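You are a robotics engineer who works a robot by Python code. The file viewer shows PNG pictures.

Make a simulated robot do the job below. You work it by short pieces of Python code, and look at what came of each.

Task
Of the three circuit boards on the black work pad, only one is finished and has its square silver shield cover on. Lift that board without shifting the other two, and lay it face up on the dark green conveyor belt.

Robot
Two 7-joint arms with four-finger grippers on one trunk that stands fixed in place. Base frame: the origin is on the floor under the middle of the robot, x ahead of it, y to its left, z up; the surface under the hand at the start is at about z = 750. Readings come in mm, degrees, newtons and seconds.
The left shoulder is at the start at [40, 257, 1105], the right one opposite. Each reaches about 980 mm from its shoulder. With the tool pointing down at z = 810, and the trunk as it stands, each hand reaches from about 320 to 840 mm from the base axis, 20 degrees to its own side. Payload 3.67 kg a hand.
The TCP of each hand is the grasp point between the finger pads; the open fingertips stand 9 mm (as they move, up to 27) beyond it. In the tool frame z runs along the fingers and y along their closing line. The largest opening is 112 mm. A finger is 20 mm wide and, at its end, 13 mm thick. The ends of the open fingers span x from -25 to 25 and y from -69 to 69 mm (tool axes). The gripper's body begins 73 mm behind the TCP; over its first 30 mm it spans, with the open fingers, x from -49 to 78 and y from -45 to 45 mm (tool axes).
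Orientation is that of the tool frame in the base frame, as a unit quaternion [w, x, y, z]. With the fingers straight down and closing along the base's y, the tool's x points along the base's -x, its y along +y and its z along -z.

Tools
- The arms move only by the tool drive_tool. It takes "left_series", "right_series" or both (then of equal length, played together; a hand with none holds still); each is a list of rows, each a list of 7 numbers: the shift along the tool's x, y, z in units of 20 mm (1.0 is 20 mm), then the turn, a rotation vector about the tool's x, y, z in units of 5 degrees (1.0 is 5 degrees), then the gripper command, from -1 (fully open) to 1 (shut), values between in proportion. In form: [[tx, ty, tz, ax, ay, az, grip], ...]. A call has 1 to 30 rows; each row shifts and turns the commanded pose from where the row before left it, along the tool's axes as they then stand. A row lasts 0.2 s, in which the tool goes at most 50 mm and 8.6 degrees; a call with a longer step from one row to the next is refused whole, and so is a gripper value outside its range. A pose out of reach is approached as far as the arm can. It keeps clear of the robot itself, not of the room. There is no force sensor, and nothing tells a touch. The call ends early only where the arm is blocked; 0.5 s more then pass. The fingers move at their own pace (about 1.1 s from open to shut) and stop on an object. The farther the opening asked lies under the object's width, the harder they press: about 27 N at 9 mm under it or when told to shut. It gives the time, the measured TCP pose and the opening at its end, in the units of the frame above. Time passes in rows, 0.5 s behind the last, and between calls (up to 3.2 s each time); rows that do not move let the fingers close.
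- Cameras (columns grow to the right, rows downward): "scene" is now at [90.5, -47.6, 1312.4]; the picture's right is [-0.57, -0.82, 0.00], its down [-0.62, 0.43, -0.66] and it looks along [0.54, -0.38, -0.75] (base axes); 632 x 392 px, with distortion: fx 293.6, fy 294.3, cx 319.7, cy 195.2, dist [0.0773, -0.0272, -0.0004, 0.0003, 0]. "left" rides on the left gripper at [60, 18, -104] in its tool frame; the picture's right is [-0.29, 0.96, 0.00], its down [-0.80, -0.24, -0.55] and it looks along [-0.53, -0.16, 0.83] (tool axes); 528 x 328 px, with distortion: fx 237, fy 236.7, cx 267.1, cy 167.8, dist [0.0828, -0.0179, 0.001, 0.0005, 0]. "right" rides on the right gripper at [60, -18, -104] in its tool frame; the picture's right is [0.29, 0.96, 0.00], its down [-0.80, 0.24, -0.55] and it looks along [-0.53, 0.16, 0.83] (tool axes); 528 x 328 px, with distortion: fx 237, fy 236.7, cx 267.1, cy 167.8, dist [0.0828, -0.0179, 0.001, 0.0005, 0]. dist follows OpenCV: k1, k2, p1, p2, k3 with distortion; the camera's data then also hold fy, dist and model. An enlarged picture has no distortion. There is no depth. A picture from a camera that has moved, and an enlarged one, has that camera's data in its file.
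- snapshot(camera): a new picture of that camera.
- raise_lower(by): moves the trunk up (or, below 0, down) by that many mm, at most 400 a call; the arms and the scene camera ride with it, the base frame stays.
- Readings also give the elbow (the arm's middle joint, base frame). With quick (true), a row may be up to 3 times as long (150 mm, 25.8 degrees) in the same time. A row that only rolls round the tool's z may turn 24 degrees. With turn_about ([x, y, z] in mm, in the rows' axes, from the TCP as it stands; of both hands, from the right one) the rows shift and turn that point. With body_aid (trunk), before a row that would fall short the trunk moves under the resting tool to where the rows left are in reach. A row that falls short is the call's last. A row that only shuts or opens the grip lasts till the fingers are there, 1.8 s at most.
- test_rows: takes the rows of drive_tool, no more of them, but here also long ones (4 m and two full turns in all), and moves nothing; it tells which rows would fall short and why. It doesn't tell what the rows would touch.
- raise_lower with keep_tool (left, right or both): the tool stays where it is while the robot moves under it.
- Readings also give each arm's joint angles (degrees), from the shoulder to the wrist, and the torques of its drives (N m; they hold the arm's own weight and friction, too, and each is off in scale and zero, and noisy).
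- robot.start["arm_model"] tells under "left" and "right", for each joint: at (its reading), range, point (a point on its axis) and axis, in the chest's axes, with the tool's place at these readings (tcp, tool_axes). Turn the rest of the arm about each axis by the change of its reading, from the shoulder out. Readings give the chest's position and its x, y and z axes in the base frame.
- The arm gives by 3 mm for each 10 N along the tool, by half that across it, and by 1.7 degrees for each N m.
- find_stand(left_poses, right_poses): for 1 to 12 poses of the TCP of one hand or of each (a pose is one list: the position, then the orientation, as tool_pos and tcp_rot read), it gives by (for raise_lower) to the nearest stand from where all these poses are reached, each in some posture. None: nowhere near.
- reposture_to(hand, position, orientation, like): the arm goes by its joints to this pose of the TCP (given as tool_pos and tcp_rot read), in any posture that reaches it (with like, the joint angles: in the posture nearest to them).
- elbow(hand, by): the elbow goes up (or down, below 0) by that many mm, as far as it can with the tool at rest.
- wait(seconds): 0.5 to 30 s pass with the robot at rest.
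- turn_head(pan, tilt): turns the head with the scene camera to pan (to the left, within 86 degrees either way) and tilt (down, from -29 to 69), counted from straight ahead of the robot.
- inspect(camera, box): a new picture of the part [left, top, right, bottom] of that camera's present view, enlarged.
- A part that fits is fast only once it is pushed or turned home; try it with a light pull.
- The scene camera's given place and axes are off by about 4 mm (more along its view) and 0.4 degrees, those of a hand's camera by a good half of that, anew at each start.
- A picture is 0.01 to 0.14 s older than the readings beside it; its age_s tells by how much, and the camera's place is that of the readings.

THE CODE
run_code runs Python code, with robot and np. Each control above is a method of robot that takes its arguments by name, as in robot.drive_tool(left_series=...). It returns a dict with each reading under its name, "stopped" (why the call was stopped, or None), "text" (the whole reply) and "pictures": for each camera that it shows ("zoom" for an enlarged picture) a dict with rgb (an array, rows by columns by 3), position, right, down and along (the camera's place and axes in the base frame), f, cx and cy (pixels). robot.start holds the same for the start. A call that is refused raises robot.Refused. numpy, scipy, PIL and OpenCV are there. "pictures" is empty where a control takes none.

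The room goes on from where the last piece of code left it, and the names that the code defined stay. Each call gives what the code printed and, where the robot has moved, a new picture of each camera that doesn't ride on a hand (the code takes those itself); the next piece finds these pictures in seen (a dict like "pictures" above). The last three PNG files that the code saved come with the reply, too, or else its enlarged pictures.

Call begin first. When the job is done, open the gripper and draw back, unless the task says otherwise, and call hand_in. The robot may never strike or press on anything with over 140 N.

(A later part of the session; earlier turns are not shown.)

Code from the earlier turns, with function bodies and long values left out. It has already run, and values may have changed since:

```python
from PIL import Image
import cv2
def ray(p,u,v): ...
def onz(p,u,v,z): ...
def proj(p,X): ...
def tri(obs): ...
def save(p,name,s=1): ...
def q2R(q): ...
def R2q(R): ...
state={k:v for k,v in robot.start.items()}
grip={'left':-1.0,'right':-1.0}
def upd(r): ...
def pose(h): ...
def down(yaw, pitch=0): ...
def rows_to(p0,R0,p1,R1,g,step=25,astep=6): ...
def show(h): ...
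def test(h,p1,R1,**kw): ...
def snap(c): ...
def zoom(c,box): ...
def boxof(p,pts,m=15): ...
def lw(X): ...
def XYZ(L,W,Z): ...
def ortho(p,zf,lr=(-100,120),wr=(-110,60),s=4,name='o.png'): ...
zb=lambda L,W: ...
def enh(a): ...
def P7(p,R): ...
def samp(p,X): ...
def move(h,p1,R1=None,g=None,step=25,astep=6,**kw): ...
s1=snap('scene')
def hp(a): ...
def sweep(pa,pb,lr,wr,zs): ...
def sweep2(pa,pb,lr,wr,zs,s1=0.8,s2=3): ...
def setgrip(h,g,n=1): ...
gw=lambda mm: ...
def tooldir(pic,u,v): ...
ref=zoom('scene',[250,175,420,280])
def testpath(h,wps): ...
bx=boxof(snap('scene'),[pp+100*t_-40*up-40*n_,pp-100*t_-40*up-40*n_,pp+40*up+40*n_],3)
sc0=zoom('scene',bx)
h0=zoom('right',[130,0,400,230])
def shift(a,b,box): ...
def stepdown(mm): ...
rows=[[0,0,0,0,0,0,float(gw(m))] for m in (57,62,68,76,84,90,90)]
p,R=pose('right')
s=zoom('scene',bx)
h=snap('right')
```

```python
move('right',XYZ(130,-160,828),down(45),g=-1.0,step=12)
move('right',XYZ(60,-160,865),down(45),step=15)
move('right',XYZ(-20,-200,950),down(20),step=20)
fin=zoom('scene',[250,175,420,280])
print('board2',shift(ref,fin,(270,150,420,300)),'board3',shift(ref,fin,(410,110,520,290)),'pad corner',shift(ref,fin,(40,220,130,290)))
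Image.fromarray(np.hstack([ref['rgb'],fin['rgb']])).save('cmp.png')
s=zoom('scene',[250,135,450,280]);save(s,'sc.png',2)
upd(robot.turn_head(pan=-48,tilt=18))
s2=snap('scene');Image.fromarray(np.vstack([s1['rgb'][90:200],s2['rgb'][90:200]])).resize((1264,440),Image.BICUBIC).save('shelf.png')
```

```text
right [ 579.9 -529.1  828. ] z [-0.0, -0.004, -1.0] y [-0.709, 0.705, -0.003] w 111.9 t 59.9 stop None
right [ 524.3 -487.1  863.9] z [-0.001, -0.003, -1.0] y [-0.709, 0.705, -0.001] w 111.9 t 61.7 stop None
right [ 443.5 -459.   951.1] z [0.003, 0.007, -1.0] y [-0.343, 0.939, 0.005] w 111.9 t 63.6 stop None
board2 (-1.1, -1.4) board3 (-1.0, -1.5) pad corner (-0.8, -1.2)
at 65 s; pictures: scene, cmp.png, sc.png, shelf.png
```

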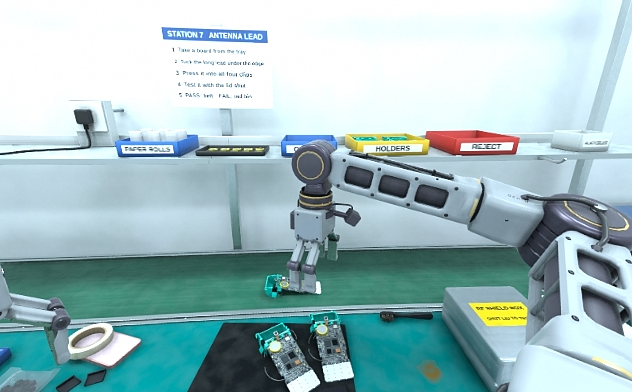

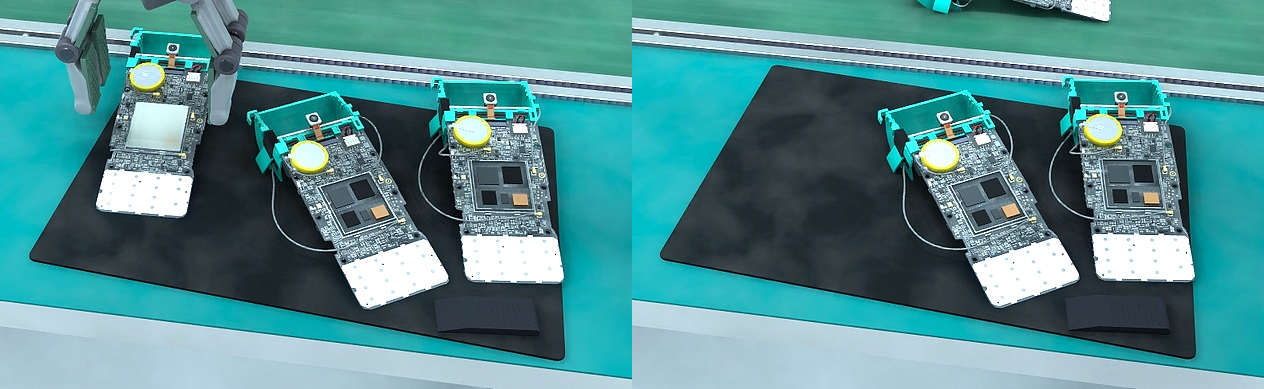

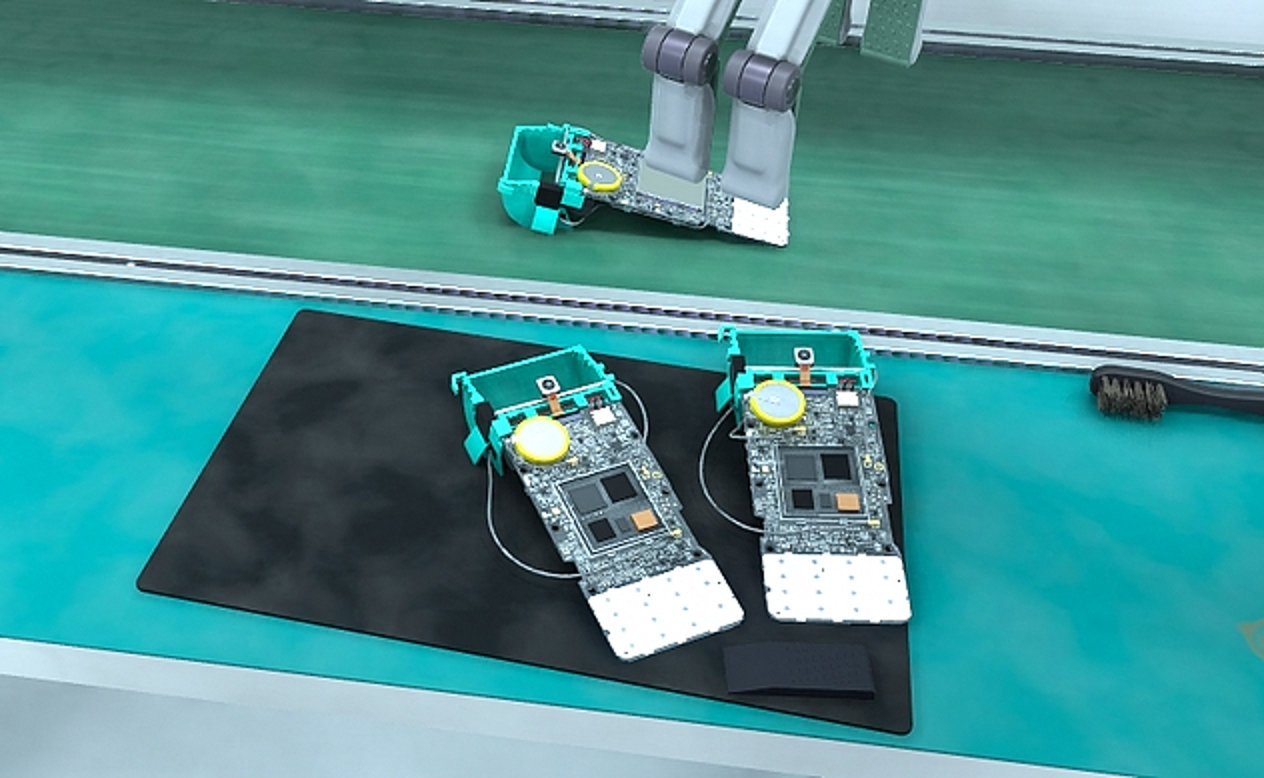

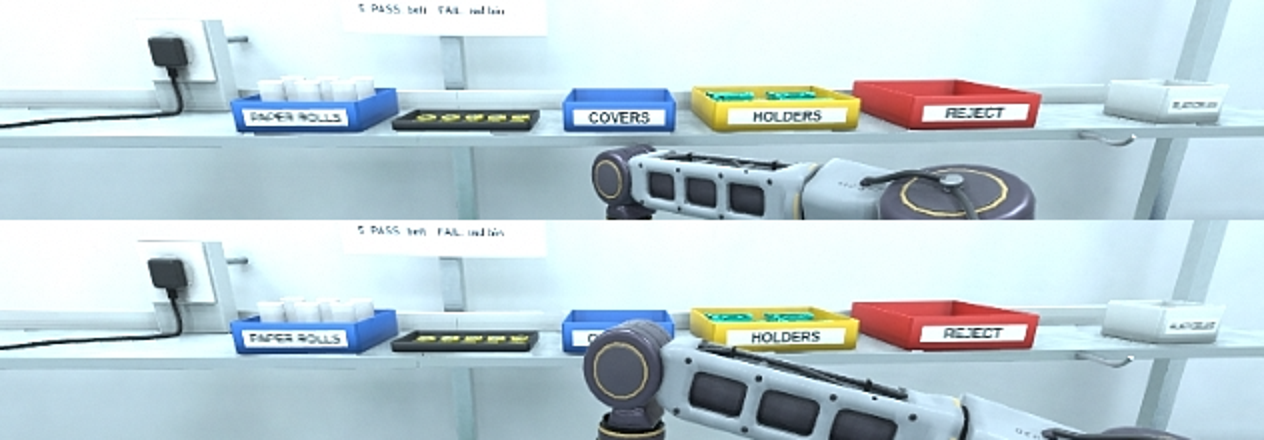

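Request:
hand_in()

```text
Handed in.
```

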